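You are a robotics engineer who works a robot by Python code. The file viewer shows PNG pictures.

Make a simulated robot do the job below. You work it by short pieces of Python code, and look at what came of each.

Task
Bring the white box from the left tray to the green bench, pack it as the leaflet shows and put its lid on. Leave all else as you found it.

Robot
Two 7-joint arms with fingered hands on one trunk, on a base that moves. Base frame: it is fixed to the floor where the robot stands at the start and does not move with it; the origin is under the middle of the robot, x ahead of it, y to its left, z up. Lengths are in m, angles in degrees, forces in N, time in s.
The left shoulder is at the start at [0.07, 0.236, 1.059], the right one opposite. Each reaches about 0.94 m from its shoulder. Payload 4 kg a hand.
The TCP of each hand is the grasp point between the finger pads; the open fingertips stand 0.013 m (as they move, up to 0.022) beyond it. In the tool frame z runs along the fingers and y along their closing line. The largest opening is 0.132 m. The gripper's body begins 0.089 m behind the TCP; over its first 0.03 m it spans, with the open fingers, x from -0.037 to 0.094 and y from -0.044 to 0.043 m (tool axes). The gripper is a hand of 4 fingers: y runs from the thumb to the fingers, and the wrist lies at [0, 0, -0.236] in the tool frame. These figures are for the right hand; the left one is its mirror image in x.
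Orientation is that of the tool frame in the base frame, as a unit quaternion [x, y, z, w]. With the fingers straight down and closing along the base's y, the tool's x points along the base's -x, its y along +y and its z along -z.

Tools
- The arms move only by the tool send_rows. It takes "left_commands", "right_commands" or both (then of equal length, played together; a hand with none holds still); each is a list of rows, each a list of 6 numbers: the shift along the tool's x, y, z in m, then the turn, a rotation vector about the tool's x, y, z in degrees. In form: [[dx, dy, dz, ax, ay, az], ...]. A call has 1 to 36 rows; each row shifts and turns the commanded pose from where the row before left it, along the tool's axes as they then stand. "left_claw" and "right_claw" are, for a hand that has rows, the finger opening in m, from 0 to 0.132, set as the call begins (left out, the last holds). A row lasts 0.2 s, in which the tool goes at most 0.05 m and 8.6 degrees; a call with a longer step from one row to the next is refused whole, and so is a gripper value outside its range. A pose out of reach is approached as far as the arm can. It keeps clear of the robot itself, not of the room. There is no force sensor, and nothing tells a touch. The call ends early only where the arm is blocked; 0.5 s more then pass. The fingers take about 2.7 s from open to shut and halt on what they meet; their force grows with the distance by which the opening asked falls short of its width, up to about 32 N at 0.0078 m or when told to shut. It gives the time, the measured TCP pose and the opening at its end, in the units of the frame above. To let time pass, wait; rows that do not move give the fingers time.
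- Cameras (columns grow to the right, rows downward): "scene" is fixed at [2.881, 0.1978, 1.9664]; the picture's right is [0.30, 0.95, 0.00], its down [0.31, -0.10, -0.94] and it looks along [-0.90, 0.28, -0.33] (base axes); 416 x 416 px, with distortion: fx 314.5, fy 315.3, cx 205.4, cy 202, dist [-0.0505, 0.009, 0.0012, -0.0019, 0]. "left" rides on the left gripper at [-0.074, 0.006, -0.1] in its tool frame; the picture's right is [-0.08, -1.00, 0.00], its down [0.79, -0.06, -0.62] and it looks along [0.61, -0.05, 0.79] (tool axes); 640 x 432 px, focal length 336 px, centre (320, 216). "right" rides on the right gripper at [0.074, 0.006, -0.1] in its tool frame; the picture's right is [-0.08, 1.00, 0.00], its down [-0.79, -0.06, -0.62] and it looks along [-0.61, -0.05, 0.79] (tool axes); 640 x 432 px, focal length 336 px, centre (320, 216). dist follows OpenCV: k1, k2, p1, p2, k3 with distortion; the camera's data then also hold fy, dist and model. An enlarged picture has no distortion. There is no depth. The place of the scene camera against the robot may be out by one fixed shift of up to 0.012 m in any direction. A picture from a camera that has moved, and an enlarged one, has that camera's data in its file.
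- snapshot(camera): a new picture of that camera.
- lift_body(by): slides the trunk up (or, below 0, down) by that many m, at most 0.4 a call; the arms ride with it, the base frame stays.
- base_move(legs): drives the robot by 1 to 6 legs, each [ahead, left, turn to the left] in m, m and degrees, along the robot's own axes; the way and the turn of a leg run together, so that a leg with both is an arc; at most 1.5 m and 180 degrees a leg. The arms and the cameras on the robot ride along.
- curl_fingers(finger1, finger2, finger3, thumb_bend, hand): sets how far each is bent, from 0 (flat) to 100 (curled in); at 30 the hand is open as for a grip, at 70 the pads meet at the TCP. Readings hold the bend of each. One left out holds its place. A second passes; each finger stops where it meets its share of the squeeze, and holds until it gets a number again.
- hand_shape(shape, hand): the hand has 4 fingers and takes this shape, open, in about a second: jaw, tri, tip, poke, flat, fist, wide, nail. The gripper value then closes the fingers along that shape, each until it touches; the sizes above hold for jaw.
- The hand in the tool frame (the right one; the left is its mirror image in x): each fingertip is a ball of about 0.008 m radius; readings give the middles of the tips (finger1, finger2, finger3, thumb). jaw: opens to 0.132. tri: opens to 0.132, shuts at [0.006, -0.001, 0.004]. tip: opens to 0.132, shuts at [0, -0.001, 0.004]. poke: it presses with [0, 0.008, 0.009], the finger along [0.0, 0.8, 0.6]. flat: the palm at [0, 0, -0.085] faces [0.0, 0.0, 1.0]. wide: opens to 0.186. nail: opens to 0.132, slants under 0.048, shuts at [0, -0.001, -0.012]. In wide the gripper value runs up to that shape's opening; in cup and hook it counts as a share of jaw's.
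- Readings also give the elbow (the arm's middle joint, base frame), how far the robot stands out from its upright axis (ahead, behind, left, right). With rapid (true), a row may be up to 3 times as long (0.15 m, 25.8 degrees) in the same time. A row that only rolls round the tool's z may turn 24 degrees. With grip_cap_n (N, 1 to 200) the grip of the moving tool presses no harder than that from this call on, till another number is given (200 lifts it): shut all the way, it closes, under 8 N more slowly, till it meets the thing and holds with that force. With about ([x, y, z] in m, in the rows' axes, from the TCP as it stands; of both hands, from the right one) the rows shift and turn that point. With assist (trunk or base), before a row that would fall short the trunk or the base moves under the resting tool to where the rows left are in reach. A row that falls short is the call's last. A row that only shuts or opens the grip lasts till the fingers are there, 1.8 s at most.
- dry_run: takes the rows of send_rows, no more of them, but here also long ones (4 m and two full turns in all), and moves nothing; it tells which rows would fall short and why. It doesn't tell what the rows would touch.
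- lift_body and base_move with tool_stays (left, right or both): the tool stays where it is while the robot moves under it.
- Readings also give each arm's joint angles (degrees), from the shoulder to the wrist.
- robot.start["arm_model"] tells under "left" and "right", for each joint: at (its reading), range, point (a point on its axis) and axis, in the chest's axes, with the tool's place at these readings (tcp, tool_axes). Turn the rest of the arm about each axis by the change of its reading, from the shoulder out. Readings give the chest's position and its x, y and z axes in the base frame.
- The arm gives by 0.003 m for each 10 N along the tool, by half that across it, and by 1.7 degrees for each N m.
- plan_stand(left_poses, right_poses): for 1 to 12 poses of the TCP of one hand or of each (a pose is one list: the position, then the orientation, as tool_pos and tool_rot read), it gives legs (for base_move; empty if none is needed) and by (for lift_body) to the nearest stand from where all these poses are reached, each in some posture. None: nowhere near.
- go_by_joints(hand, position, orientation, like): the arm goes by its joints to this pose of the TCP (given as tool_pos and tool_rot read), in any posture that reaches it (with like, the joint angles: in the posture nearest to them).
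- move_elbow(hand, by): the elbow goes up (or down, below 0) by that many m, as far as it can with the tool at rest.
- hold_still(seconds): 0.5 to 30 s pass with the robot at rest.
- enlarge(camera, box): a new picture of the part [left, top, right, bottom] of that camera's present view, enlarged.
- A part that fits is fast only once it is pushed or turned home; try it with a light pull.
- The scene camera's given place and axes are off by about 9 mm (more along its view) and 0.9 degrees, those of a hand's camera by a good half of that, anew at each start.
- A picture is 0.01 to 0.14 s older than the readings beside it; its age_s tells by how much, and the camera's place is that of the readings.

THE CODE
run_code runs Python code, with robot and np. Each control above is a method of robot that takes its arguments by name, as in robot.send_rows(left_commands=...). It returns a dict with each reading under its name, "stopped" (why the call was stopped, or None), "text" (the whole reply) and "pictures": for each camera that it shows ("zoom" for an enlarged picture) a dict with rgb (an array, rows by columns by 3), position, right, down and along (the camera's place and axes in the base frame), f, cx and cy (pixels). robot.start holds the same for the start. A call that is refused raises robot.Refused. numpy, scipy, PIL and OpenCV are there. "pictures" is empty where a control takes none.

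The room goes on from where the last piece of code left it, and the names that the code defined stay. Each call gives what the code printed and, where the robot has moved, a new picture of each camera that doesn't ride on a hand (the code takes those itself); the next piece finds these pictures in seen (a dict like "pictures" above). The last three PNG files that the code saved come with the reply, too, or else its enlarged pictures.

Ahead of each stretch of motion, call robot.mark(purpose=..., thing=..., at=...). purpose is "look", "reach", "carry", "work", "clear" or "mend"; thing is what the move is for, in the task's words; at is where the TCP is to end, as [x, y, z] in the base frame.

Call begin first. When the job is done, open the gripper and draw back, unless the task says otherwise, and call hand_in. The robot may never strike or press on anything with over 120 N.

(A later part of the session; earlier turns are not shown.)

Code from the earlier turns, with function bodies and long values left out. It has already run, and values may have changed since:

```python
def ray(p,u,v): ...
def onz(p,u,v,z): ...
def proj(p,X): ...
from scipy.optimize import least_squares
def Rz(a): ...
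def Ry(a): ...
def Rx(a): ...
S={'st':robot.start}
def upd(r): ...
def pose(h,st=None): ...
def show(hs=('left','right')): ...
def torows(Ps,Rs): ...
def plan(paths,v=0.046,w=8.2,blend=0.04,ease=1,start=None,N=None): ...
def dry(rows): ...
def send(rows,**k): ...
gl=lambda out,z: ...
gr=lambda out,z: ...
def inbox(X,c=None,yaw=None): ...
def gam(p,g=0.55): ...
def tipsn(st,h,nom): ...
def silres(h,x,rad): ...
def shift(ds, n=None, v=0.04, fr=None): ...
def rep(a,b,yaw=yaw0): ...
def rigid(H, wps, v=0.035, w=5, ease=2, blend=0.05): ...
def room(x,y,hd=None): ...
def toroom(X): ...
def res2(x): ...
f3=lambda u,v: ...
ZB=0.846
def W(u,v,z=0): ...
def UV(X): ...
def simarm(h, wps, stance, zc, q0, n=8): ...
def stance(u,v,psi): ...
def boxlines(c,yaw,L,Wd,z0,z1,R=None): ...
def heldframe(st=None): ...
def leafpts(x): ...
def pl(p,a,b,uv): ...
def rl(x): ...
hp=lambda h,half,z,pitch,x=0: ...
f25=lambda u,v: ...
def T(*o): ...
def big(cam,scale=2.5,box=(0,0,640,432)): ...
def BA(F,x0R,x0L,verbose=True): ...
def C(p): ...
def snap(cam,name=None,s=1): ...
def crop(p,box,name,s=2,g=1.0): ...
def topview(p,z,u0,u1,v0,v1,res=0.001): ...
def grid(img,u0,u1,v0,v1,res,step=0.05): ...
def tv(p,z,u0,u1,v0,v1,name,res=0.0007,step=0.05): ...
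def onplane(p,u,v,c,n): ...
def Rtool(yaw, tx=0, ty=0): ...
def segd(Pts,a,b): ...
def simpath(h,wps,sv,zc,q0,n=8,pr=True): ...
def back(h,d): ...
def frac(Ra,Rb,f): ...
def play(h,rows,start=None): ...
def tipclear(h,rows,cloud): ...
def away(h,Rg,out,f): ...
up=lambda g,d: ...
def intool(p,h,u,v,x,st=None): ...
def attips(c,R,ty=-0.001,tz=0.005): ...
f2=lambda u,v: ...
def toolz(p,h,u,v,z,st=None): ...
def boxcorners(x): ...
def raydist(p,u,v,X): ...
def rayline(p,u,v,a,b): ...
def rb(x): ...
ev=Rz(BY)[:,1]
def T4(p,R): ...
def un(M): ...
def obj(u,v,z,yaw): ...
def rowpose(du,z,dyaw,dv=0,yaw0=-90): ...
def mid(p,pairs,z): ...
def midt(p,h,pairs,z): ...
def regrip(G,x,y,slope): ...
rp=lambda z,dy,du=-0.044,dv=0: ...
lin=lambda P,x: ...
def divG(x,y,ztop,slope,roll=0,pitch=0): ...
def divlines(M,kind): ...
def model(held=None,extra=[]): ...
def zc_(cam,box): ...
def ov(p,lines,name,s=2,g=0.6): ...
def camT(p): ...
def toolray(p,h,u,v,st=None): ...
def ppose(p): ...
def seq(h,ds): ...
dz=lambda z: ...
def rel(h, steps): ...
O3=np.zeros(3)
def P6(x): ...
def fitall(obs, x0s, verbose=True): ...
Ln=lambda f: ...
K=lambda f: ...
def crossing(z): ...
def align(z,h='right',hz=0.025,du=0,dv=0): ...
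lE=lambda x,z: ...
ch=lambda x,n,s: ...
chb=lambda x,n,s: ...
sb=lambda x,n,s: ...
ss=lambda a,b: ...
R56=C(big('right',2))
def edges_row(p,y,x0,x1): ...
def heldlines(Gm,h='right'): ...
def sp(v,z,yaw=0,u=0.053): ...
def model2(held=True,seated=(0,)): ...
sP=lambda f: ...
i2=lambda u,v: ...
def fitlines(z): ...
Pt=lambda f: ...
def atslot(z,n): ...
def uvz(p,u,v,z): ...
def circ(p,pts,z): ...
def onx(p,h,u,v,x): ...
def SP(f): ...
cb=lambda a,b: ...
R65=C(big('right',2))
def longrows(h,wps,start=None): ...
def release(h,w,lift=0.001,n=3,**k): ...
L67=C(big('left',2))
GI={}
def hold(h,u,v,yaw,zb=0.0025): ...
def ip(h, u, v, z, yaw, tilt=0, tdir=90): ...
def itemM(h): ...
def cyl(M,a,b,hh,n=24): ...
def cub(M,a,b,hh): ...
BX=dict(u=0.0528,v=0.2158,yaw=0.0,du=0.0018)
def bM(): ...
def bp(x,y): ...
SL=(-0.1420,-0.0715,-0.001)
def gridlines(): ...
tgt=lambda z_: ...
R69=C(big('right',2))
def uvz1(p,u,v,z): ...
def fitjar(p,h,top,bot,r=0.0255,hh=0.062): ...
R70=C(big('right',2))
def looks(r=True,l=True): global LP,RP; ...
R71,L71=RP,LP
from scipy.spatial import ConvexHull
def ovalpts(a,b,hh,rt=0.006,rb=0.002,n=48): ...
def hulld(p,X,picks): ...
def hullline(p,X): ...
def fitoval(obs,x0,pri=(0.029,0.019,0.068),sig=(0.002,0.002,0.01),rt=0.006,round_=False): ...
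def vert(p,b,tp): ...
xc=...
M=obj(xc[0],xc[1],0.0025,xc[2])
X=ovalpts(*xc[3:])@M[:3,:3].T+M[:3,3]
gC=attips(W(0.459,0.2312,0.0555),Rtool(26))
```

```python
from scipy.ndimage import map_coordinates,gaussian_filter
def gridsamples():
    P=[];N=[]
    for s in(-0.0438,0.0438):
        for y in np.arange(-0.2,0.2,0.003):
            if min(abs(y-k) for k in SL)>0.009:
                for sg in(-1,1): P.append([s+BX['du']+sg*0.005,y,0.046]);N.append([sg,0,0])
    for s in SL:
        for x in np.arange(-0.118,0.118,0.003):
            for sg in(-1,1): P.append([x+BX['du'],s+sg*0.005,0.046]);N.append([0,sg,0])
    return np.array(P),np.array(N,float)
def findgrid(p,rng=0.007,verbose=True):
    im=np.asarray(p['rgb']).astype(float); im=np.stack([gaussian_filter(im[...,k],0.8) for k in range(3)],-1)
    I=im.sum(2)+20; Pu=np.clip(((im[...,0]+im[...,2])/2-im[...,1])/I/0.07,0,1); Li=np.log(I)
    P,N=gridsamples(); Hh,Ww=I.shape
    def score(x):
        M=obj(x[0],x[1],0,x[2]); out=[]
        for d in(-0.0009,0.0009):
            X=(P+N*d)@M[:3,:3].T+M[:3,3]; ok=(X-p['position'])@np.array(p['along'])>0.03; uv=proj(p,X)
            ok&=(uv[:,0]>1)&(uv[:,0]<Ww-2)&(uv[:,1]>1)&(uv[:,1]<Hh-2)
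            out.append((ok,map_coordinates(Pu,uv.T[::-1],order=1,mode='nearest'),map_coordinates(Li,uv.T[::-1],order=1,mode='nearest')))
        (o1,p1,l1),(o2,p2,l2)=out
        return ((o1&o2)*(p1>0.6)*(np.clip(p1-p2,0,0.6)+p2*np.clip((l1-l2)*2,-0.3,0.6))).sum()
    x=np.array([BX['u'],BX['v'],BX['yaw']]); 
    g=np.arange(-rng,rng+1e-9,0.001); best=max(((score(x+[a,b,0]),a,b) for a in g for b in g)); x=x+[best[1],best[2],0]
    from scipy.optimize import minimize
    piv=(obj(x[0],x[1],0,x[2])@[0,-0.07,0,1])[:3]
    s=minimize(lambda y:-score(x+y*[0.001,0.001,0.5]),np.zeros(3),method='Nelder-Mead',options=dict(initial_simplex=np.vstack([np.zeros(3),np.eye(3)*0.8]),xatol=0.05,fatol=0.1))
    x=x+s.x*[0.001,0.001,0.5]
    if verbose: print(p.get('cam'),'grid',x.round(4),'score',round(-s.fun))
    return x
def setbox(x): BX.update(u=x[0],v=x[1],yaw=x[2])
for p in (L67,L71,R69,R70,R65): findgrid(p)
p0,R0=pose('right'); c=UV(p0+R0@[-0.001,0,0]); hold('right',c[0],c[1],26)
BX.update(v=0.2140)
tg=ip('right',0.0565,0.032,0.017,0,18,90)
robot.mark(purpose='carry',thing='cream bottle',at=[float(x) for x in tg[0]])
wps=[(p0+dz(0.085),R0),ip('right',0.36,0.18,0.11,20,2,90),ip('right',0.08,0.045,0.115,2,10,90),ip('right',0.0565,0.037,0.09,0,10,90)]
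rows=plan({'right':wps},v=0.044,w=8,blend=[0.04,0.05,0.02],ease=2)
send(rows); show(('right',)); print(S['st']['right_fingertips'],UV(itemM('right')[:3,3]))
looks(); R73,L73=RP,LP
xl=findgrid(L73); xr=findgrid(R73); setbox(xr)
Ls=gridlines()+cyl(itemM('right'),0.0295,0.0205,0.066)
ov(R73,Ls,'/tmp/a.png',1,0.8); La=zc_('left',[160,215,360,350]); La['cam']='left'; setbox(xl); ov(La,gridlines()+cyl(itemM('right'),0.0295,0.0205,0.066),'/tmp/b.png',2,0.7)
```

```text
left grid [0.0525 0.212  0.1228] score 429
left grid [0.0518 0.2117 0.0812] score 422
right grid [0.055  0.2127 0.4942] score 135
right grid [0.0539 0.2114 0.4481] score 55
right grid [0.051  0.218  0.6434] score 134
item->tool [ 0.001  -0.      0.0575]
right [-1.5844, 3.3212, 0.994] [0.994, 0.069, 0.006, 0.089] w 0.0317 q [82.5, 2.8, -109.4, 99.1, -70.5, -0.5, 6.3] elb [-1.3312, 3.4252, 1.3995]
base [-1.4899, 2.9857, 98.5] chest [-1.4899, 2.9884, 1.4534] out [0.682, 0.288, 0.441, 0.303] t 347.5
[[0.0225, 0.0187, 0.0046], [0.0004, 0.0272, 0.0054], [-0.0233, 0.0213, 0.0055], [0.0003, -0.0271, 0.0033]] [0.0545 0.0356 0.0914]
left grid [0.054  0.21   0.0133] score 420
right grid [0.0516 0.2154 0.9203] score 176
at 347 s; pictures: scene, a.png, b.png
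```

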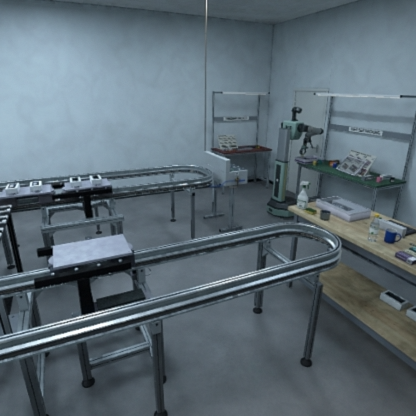

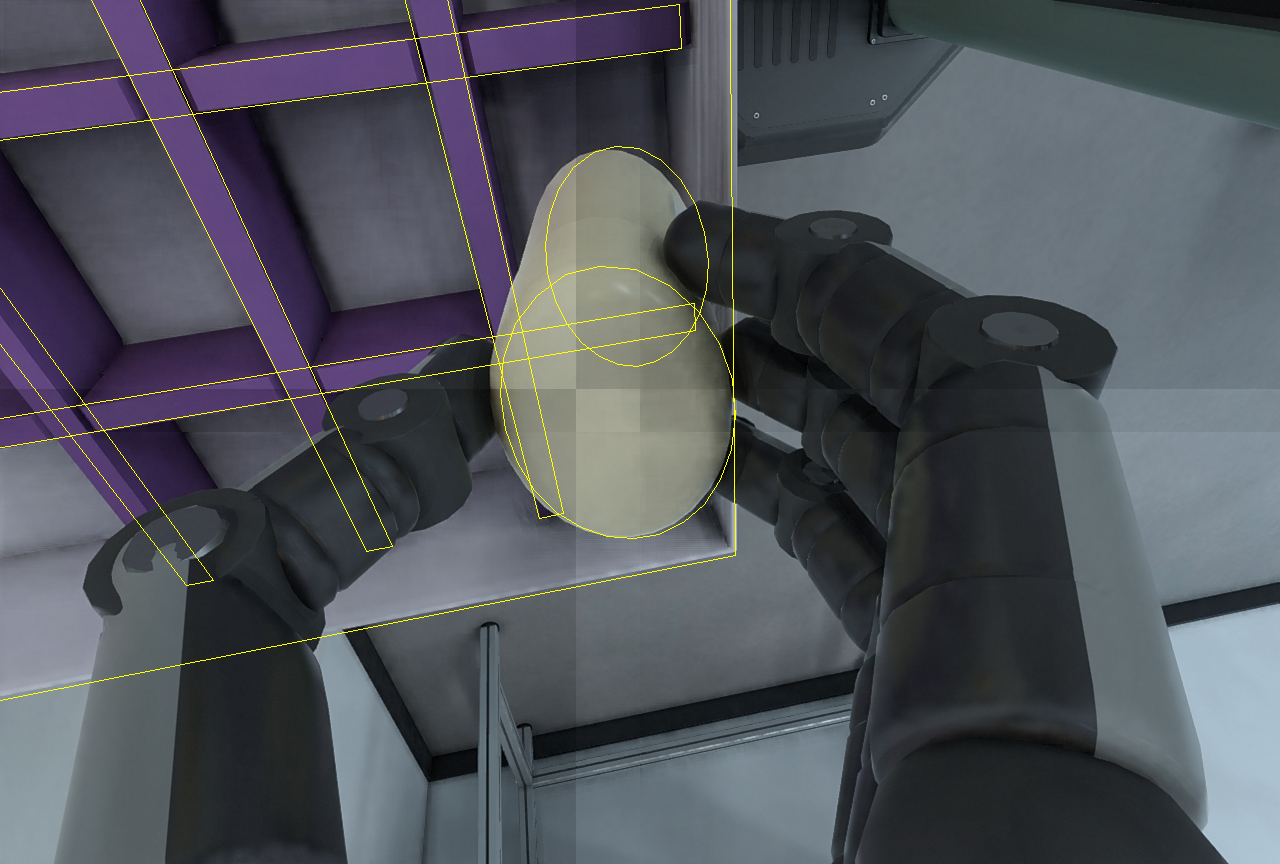

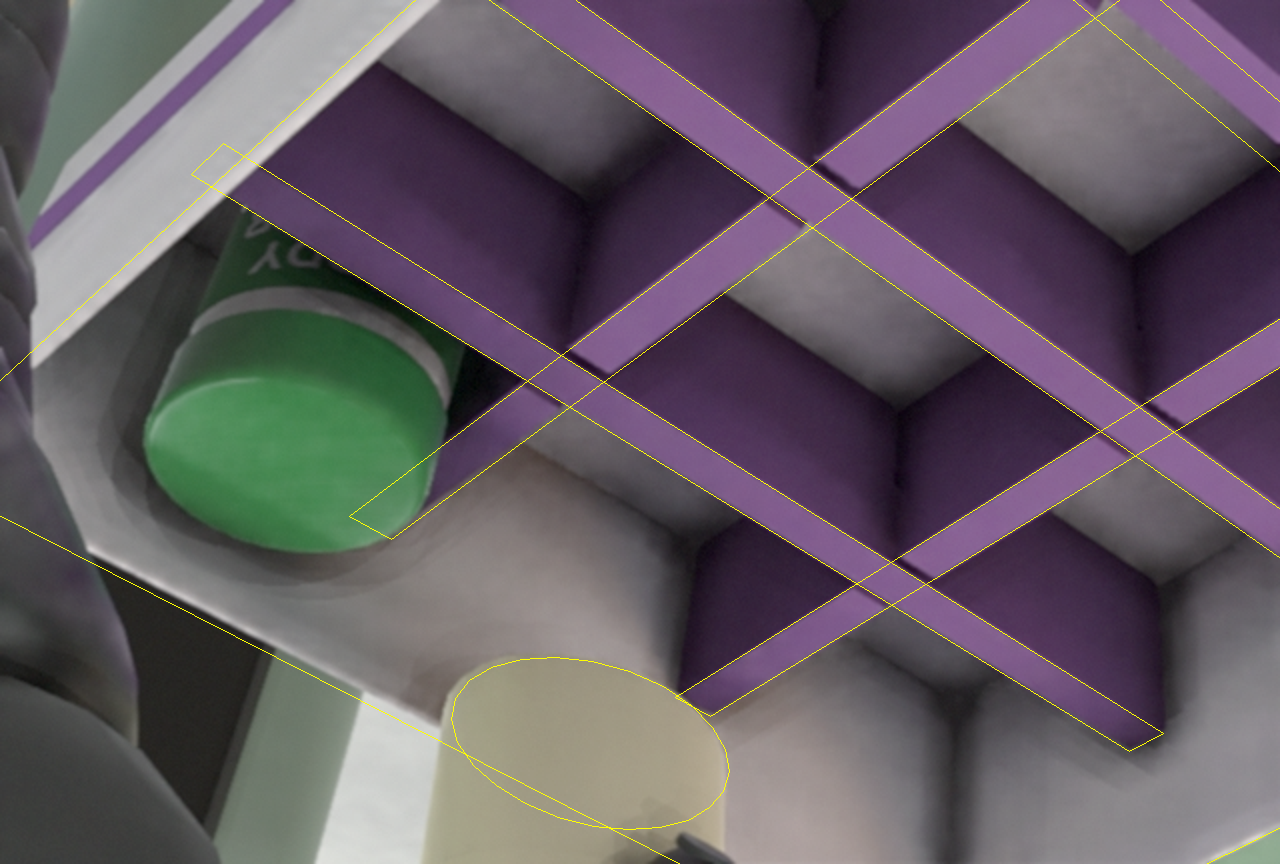

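```python
setbox(xr)
def setheld(h,x,y,zb,roll=0,yaw=0,pitch=0):
    # item bottom centre in the tool frame; item x along the tool's x (turned by yaw), item z = -tool z leaned by roll about x
    GI[h]=np.linalg.inv(T4(np.array([x,y,zb]),np.diag([1.,-1,-1])@Rz(yaw)@Rx(roll)@Ry(pitch)))
setheld('right',-0.0005,-0.003,0.0575,2)
M=itemM('right'); print(UV(M[:3,3]),UV((M@[0,0,0.066,1])[:3]))
ov(R73,cyl(M,0.0295,0.0205,0.066),'/tmp/c.png',1,0.8)
u_,v_=bp(0.0018,-0.2081+0.027); print(u_,v_)
wps=[ip('right',u_,v_+0.0035,0.05,BX['yaw'],13,90),ip('right',u_,v_,0.0150,BX['yaw'],16,90)]
send(plan({'right':wps},v=0.018,w=3,blend=0.01,ease=2)); print(UV(itemM('right')[:3,3]),S['st']['right_fingertips'],S['st']['right_bend'])
looks(l=False); R74=RP; La=zc_('left',[160,215,360,350]); La['cam']='left'; ov(La,[],'/tmp/b.png',2,0.7)
```

```text
[0.0549 0.0386 0.0909] [0.0549 0.048  0.1562]
0.05628839904999181 0.034352127148741425
[0.0572 0.0363 0.0159] [[0.0225, 0.0187, 0.0046], [0.0004, 0.0272, 0.0054], [-0.0225, 0.0232, 0.0064], [-0.0005, -0.0272, 0.0024]] [64.0, 58.0, 61.0, 59.0]
at 349 s; pictures: scene, c.png, a.png, b.png
```

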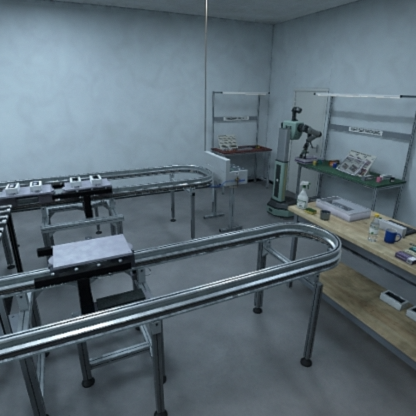

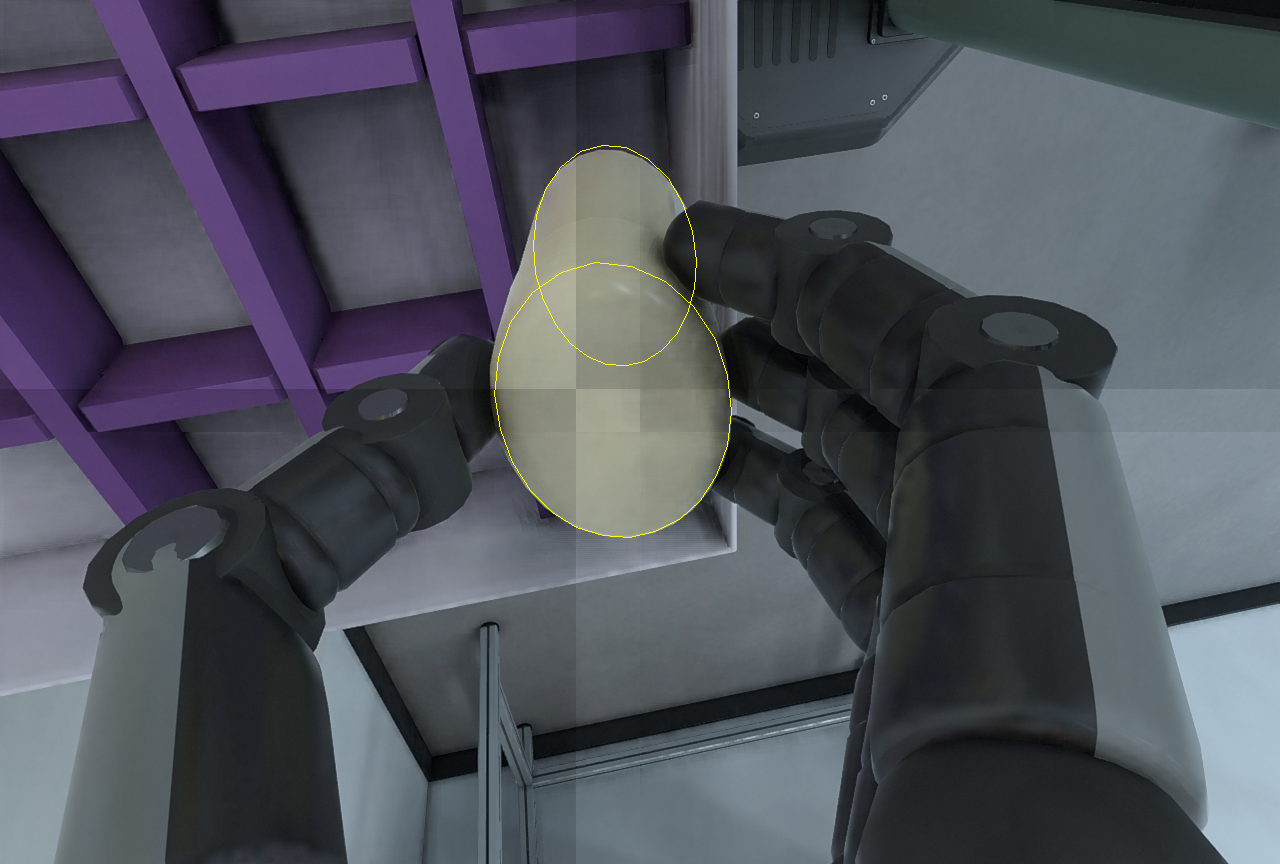

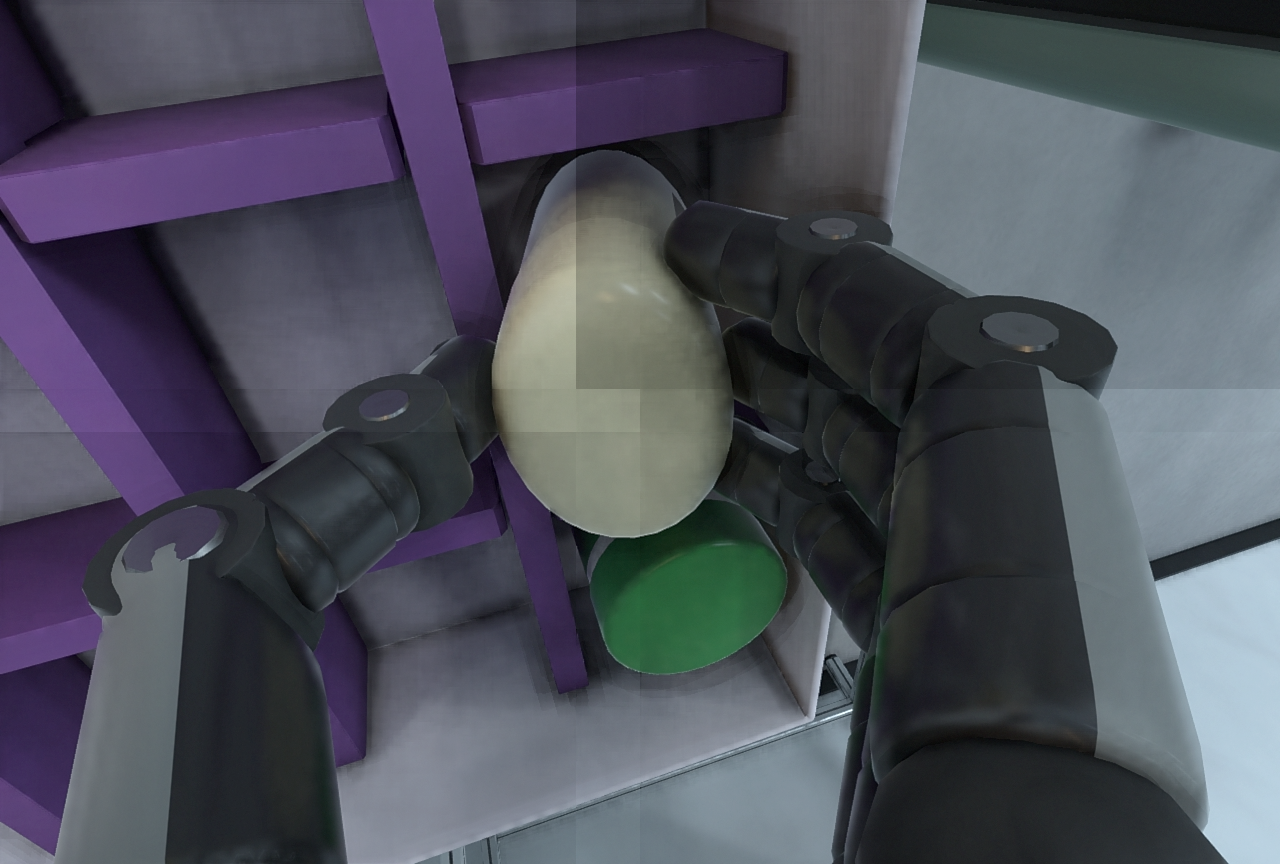

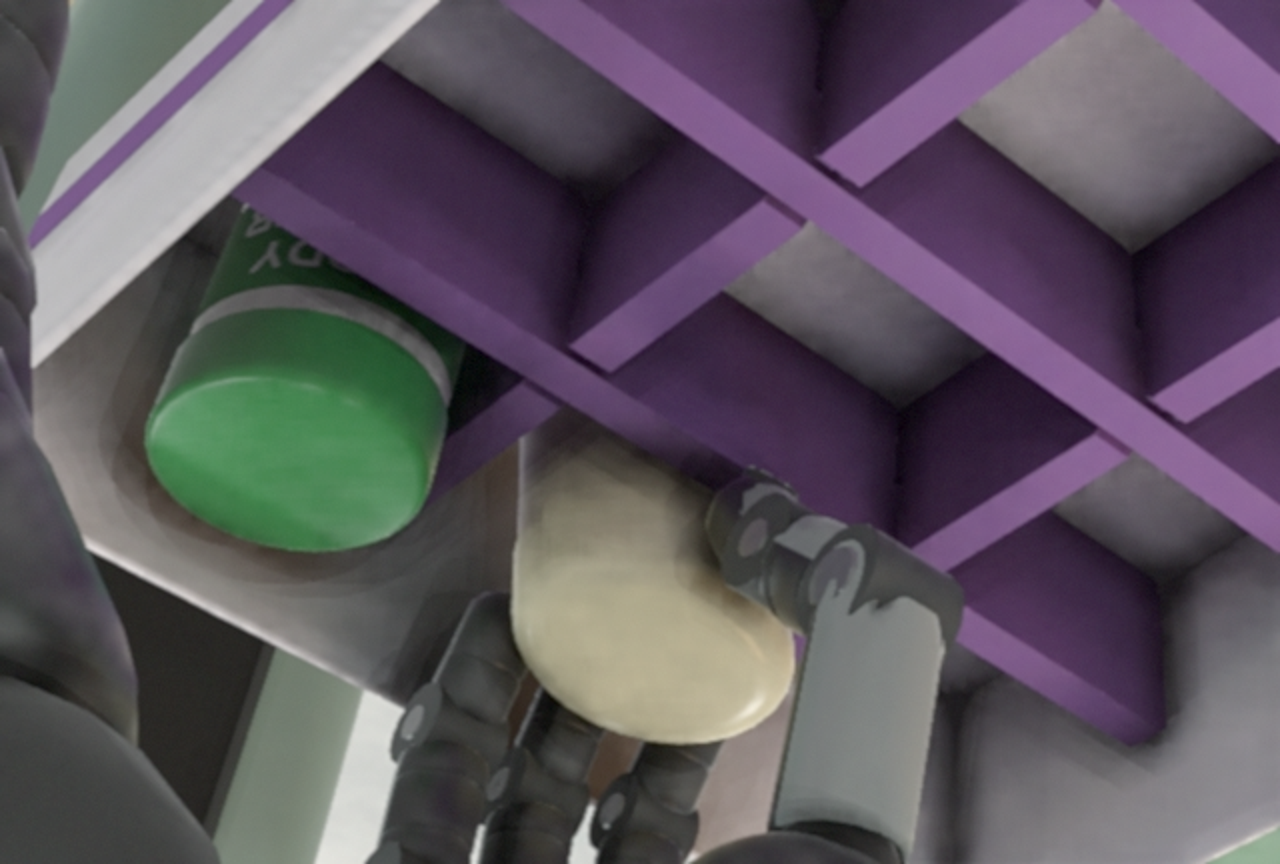

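```python
p0,R0=pose('right')
robot.mark(purpose='clear',thing='cream bottle',at=[float(x) for x in p0+dz(0.06)])
upd(robot.curl_fingers(thumb_bend=53,hand='right')); print(S['st']['right_fingertips'],S['st']['right_bend'])
La=zc_('left',[160,215,360,350]); ov(La,[],'/tmp/c.png',2,0.7)
send(rel('right',[(dz(0.006),O3),(dz(0.010),O3),(dz(0.016),O3)]))
p0,R0=pose('right')
gT=attips(W(0.243,0.269,0.053),Rtool(-17))
robot.mark(purpose='reach',thing='teal carton',at=[float(x) for x in gT[0]])
wps=[(p0+dz(0.03)+ev*0.01,R0),(W(0.22,0.245,0.13),Rtool(-15)),up(gT,0.045)]
send(plan({'right':wps},v=0.044,w=8,blend=[0.02,0.02],ease=1),right_claw=0.062); show(('right',)); print(UV(pose('right')[0]))
looks(); R75,L75=RP,LP
```

```text
[[0.0227, 0.0196, 0.0054], [0.0004, 0.0272, 0.0054], [-0.0225, 0.0232, 0.0064], [0.0003, -0.0344, 0.0033]] [63.0, 58.0, 61.0, 54.0]
right [-1.4323, 3.5678, 0.9494] [0.997, -0.078, -0.002, 0.002] w 0.0613 q [83.8, 20.5, -116.0, 75.7, -60.9, 1.1, -15.9] elb [-1.2201, 3.4258, 1.4004]
base [-1.4899, 2.9857, 98.5] chest [-1.49, 2.9895, 1.4523] out [0.683, 0.288, 0.44, 0.414] t 355.1
[0.24   0.2692 0.1034]
at 355 s; pictures: scene, c.png, a.png, b.png
```

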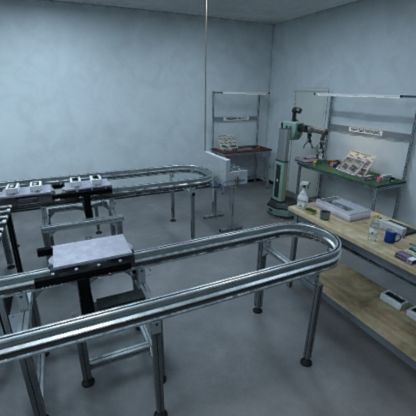

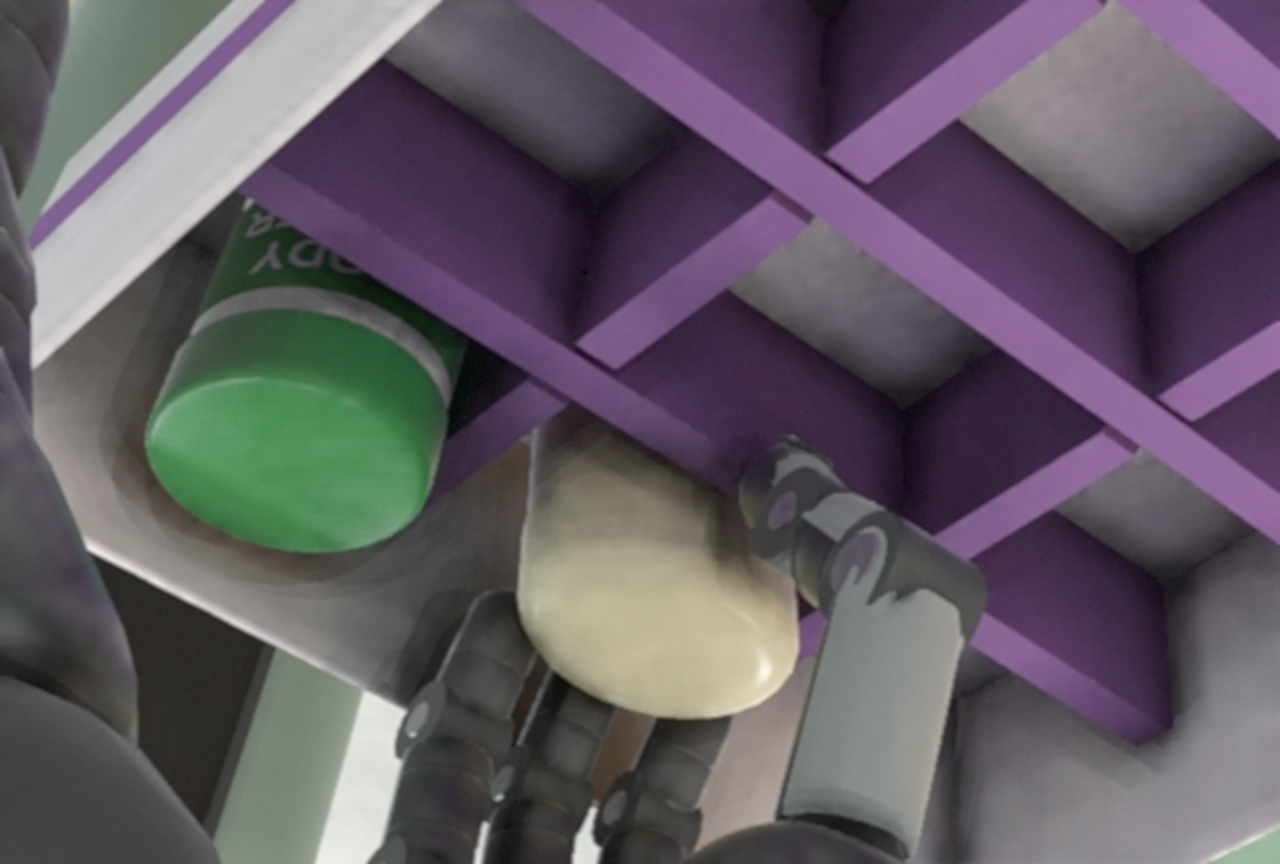

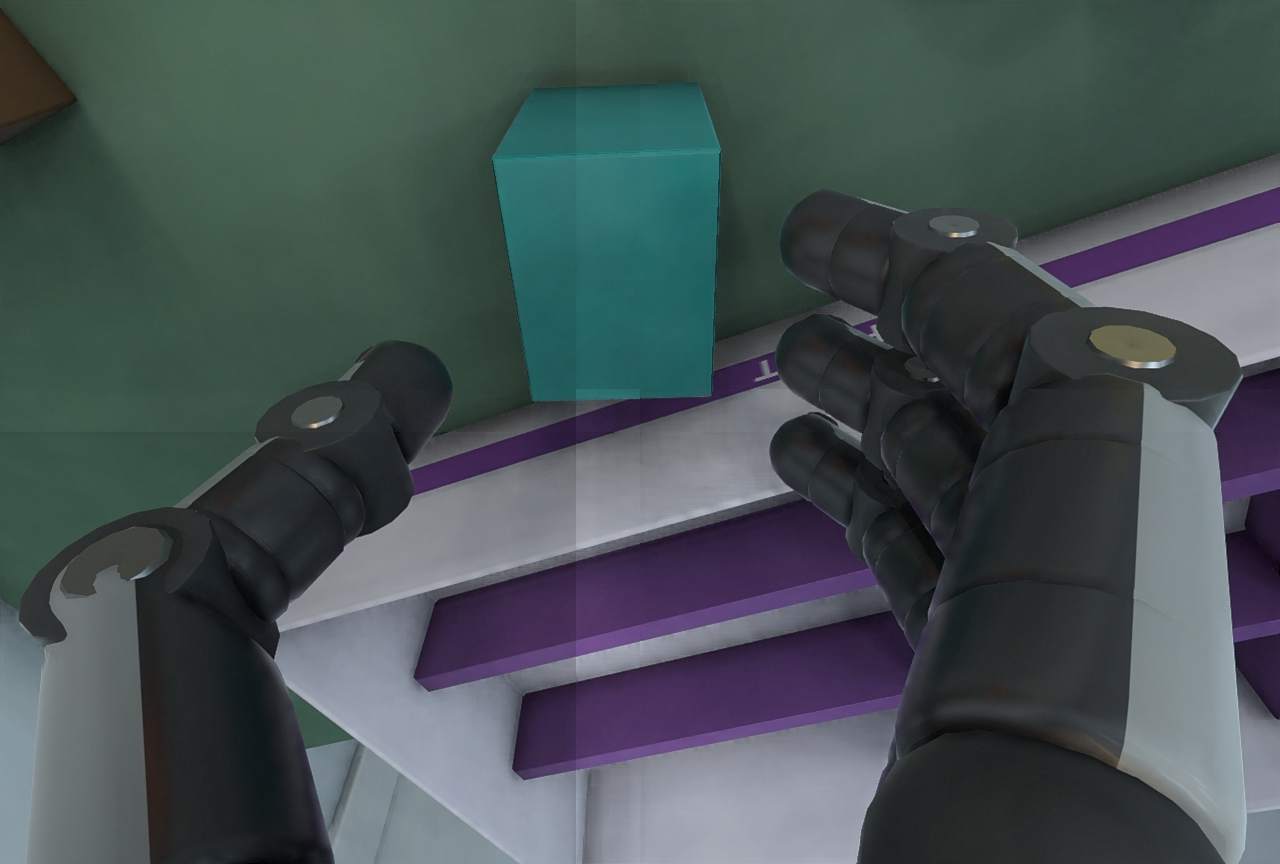

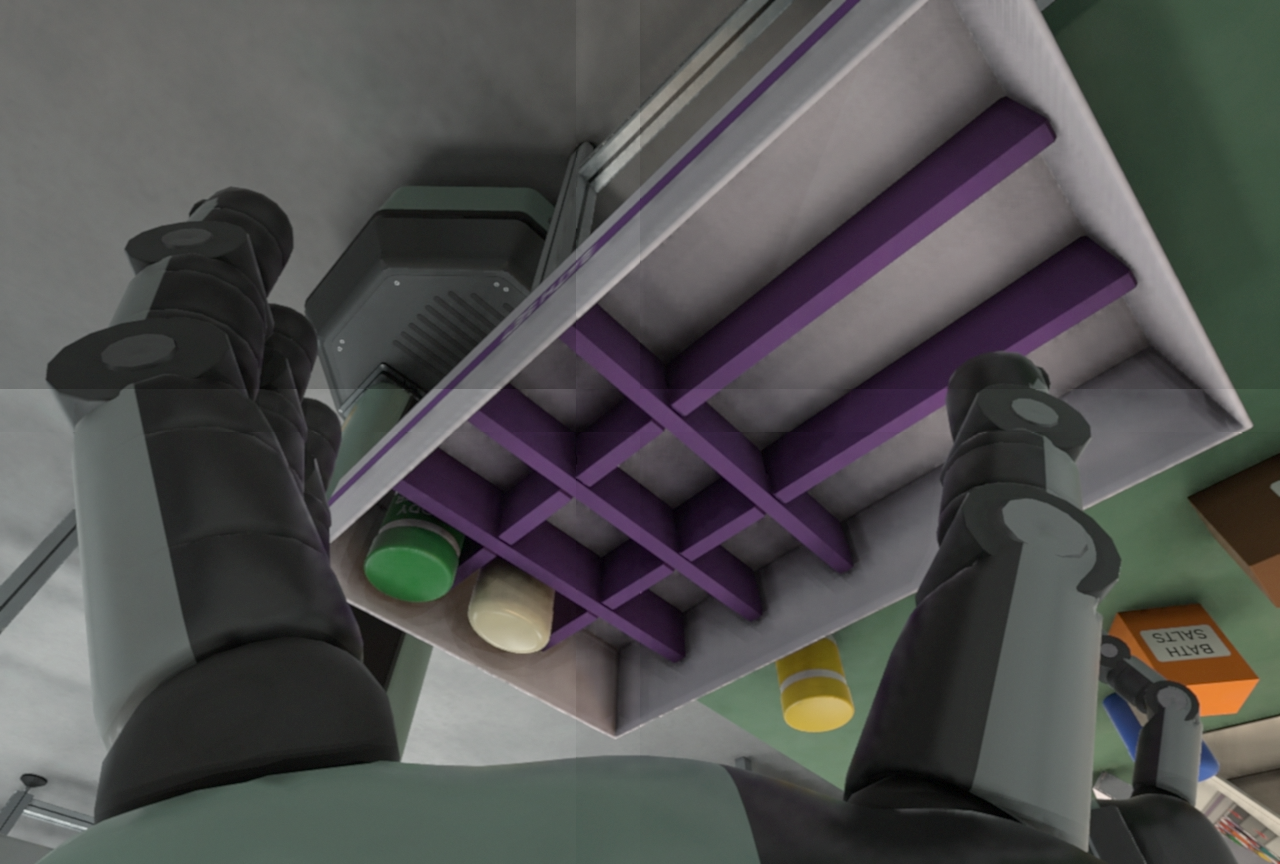

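```python
def fitcub(p,top,bot,x0,pri=(0.029,0.021,0.063)):
    # top/bot: dict (sx,sy)->pixel
    def res(x):
        M=obj(x[0],x[1],0.0025,x[2]); out=[]
        for D,z_ in((top,x[5]),(bot,0)):
            for (sx,sy),uv in D.items(): out+=list((proj(p,(M@[sx*x[3],sy*x[4],z_,1])[:3])-uv)/1.5)
        return np.r_[out,(x[3:]-pri)/np.array([0.003,0.003,0.005])]
    s=least_squares(res,np.r_[x0,pri],x_scale=[1e-3,1e-3,1,1e-3,1e-3,1e-3]); print(s.x.round(4),s.fun.round(1)); return s.x
xt=fitcub(R75,{(1,1):(493,158),(1,-1):(721,150),(-1,-1):(712,396),(-1,1):(532,402)},{(1,1):(534,89),(1,-1):(698,83)},[0.243,0.269,-17])
def grab(h,g,w,cap=12,v=0.02):
    send(plan({h:[g]},v=v,ease=1)); a=UV(pose(h)[0])
    send({h+'_commands':[[0]*6]},**{h+'_claw':w},grip_cap_n=cap)
    print('aim',UV(g[0]).round(4),'at',a.round(4),UV(pose(h)[0]).round(4),S['st'][h+'_grip_width'],S['st'][h+'_fingertips'])
gT=attips(W(xt[0],xt[1],0.0545),Rtool(xt[2])); grab('right',gT,0.02)
looks(l=False); R76=RP
```

```text
[  0.2432   0.2696 -19.031    0.0296   0.0226   0.0659] [-0.3  0.1 -0.2 -0.1 -0.1  0.3  0.1 -0.3  0.3  0.2  0.3 -0.   0.2  0.5  0.6]
aim [0.2429 0.2687 0.0595] at [0.2462 0.2707 0.0599] [0.2465 0.2704 0.0598] 0.0416 [[0.0233, 0.0287, 0.0045], [0.0001, 0.0295, 0.0053], [-0.023, 0.0296, 0.0051], [-0.0006, -0.0298, 0.0029]]
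at 358 s; pictures: scene, a.png
```

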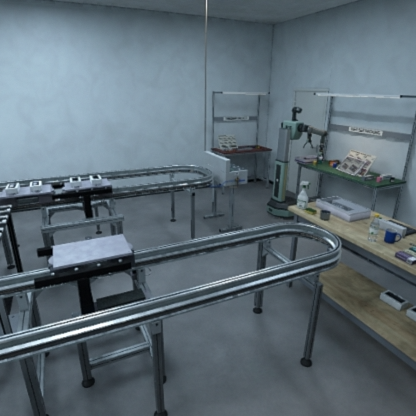

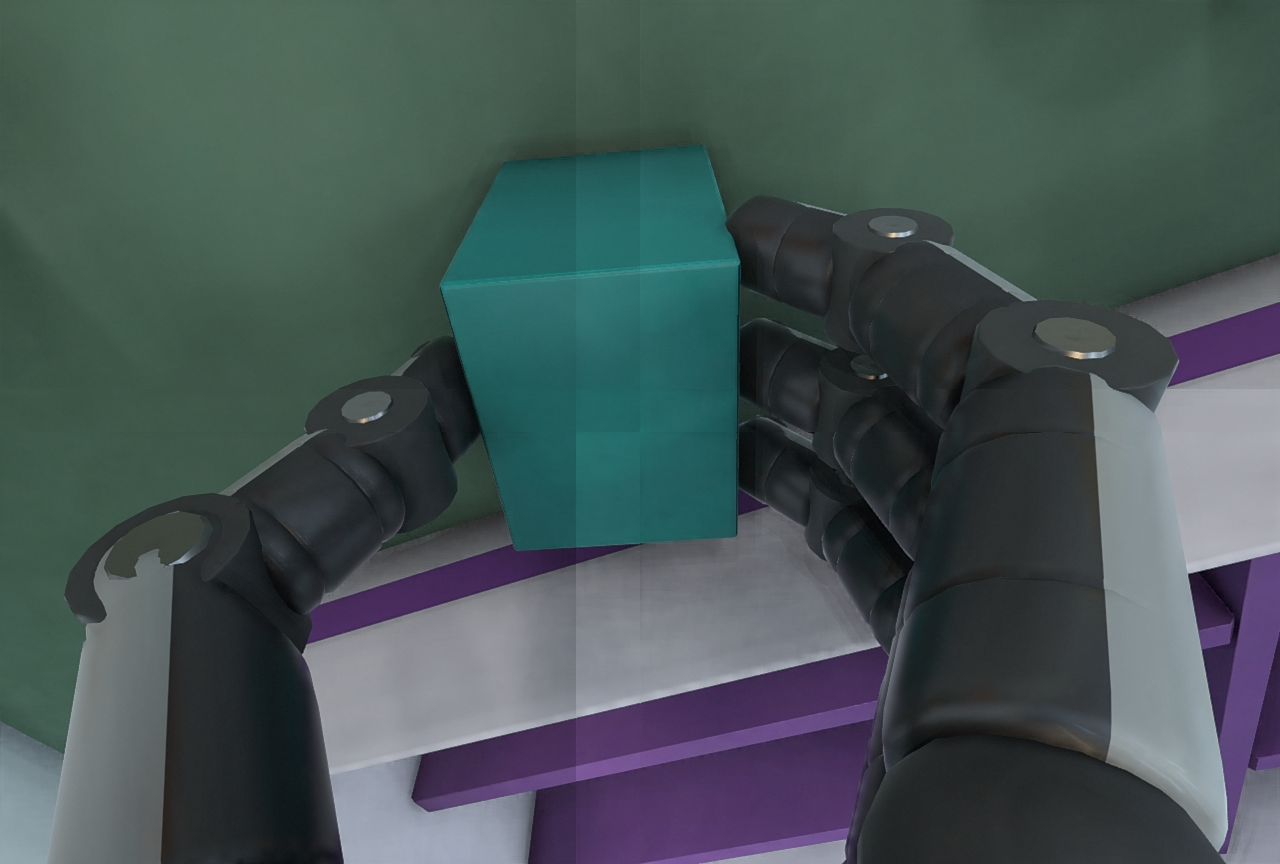

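```python
xt=fitcub(R76,{(1,1):(440,288),(1,-1):(740,261),(-1,-1):(737,536),(-1,1):(515,551)},{(1,1):(504,162),(1,-1):(706,144)},xt[:3],pri=(0.0295,0.0225,0.066))
hold('right',*xt[:3])
BX.update(u=0.0533,v=0.2135,yaw=0.3)
CX={'o':-0.0865,'m':0.0018,'i':0.0885}; CY={1:-0.1775,2:-0.1068,3:-0.0355,4:0.1065}
u_,v_=bp(CX['m'],CY[3])
p0,R0=pose('right')
robot.mark(purpose='carry',thing='teal carton',at=[float(x) for x in ip('right',u_,v_,0.007,0)[0]])
wps=[(p0+dz(0.105),R0),ip('right',u_+0.01,v_+0.005,0.108,0),ip('right',u_,v_,0.058,0)]
rows=plan({'right':wps},v=0.04,w=8,blend=[0.03,0.025],ease=2)
print([tuple(UV((T4(p,R)@np.linalg.inv(GI['right']))[:3,3]).round(3)[[0,2]]) for p,R in play('right',rows)])
send(rows); print(S['st']['right_fingertips'],UV(itemM('right')[:3,3]))
def check(h,lines):
    global RP,LP
    looks(); xl=findgrid(LP); xr=findgrid(RP)
    for p,x,nm in((LP,xl,'b'),(RP,xr,'a')):
        setbox(x); ov(p,gridlines()+lines,'/tmp/%s.png'%nm,1,0.8)
        print(p['cam'],'item in box',(np.linalg.inv(bM())@itemM(h))[:3,3].round(4))
    setbox(xr if h=='right' else xl); return xl,xr
xl,xr=check('right',cub(itemM('right'),0.0295,0.0225,0.066))
```

```text
[  0.2416   0.2728 -18.0841   0.0299   0.0232   0.0657] [-1.2 -1.1 -0.7  0.6  1.   0.6  0.2 -0.7  1.4  0.5  0.1  0.3  0.1  0.2 -0.1]
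item->tool [ 0.0054 -0.0007  0.0573]
[(np.float64(0.242), np.float64(0.002)), (np.float64(0.242), np.float64(0.015)), (np.float64(0.242), np.float64(0.04)), (np.float64(0.242), np.float64(0.077)), (np.float64(0.226), np.float64(0.106)), (np.float64(0.192), np.float64(0.108)), (np.float64(0.159), np.float64(0.108)), (np.float64(0.126), np.float64(0.108)), (np.float64(0.092), np.float64(0.108)), (np.float64(0.064), np.float64(0.094)), (np.float64(0.058), np.float64(0.07)), (np.float64(0.055), np.float64(0.058))]
[[0.0232, 0.0297, 0.0066], [0.0001, 0.0295, 0.0053], [-0.023, 0.0296, 0.0051], [-0.0006, -0.0298, 0.0029]] [0.0541 0.1764 0.0571]
left grid [0.0524 0.2127 0.0884] score 341
right grid [0.052  0.2141 0.966 ] score 165
left item in box [ 0.0017 -0.0363  0.0571]
right item in box [ 0.0014 -0.0378  0.0571]
at 361 s; pictures: scene, b.png, a.png
```

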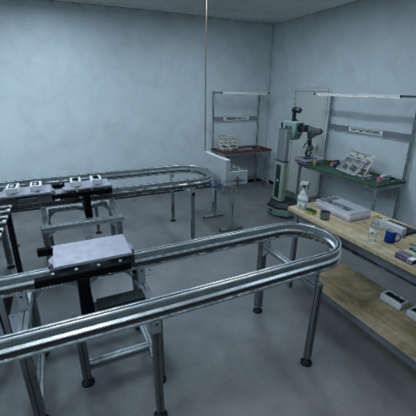

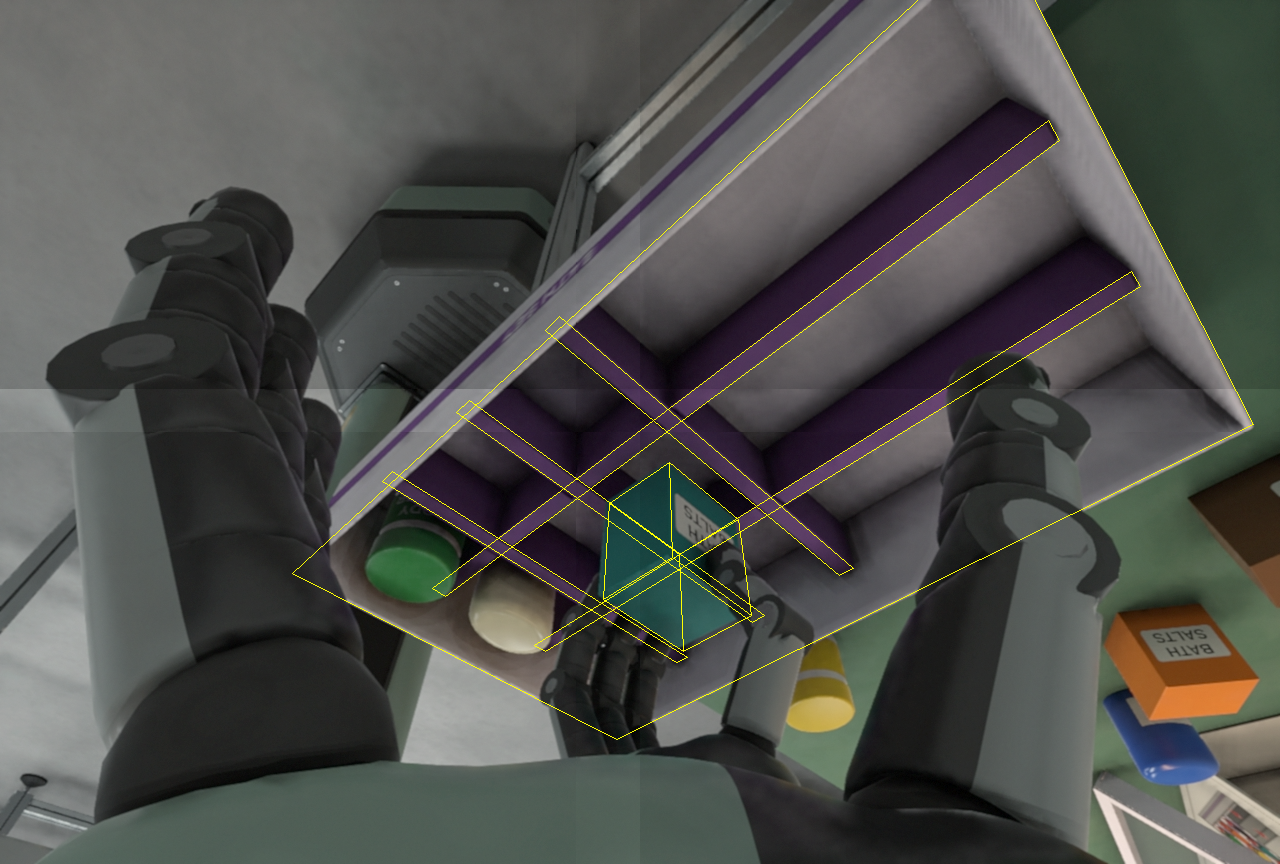

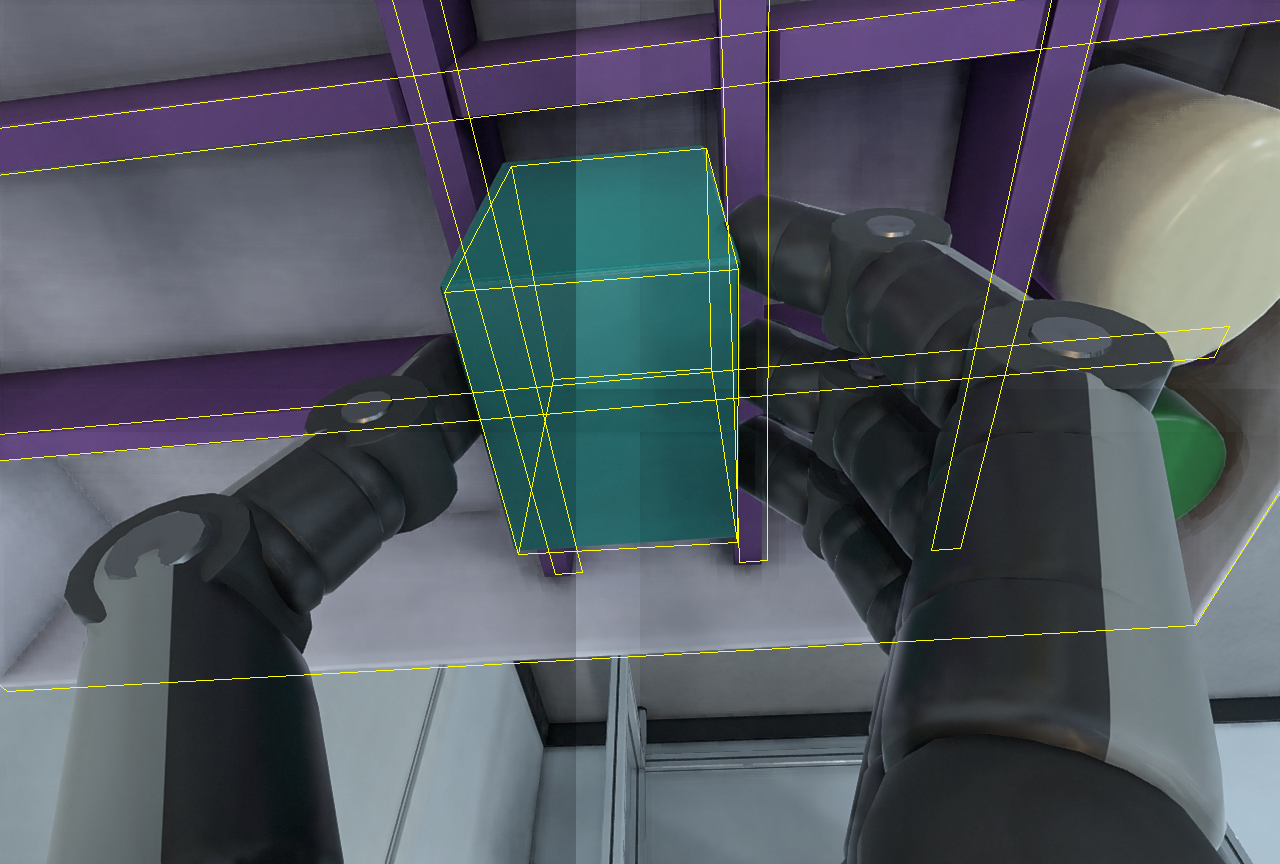

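```python
SL=(-0.1422,-0.0712,0.0008); CY[3]=-0.035
u_,v_=bp(CX['m'],CY[3]+0.001)
send(plan({'right':[ip('right',u_,v_,0.0068,BX['yaw']-0.4)]},v=0.018,ease=2)); print(UV(itemM('right')[:3,3]))
p0,R0=pose('right')
robot.mark(purpose='clear',thing='teal carton',at=[float(x) for x in p0+dz(0.06)])
release('right',0.058,lift=0); assert S['st']['right_grip_width']>0.05
p0,R0=pose('right')
gY=attips(W(0.284,0.118,0.054),Rtool(45))
robot.mark(purpose='reach',thing='yellow jar',at=[float(x) for x in gY[0]])
wps=[(p0+dz(0.06),R0),(W(0.27,0.12,0.125),Rtool(43)),up(gY,0.04)]
send(plan({'right':wps},v=0.044,w=8,blend=[0.025,0.02],ease=2),right_claw=0.07); print(UV(pose('right')[0]))
looks(); R77,L77=RP,LP
```

```text
[0.0541 0.1819 0.0058]
open 0.0589
[0.2831 0.1177 0.1001]
at 368 s; pictures: scene, a.png, b.png
```

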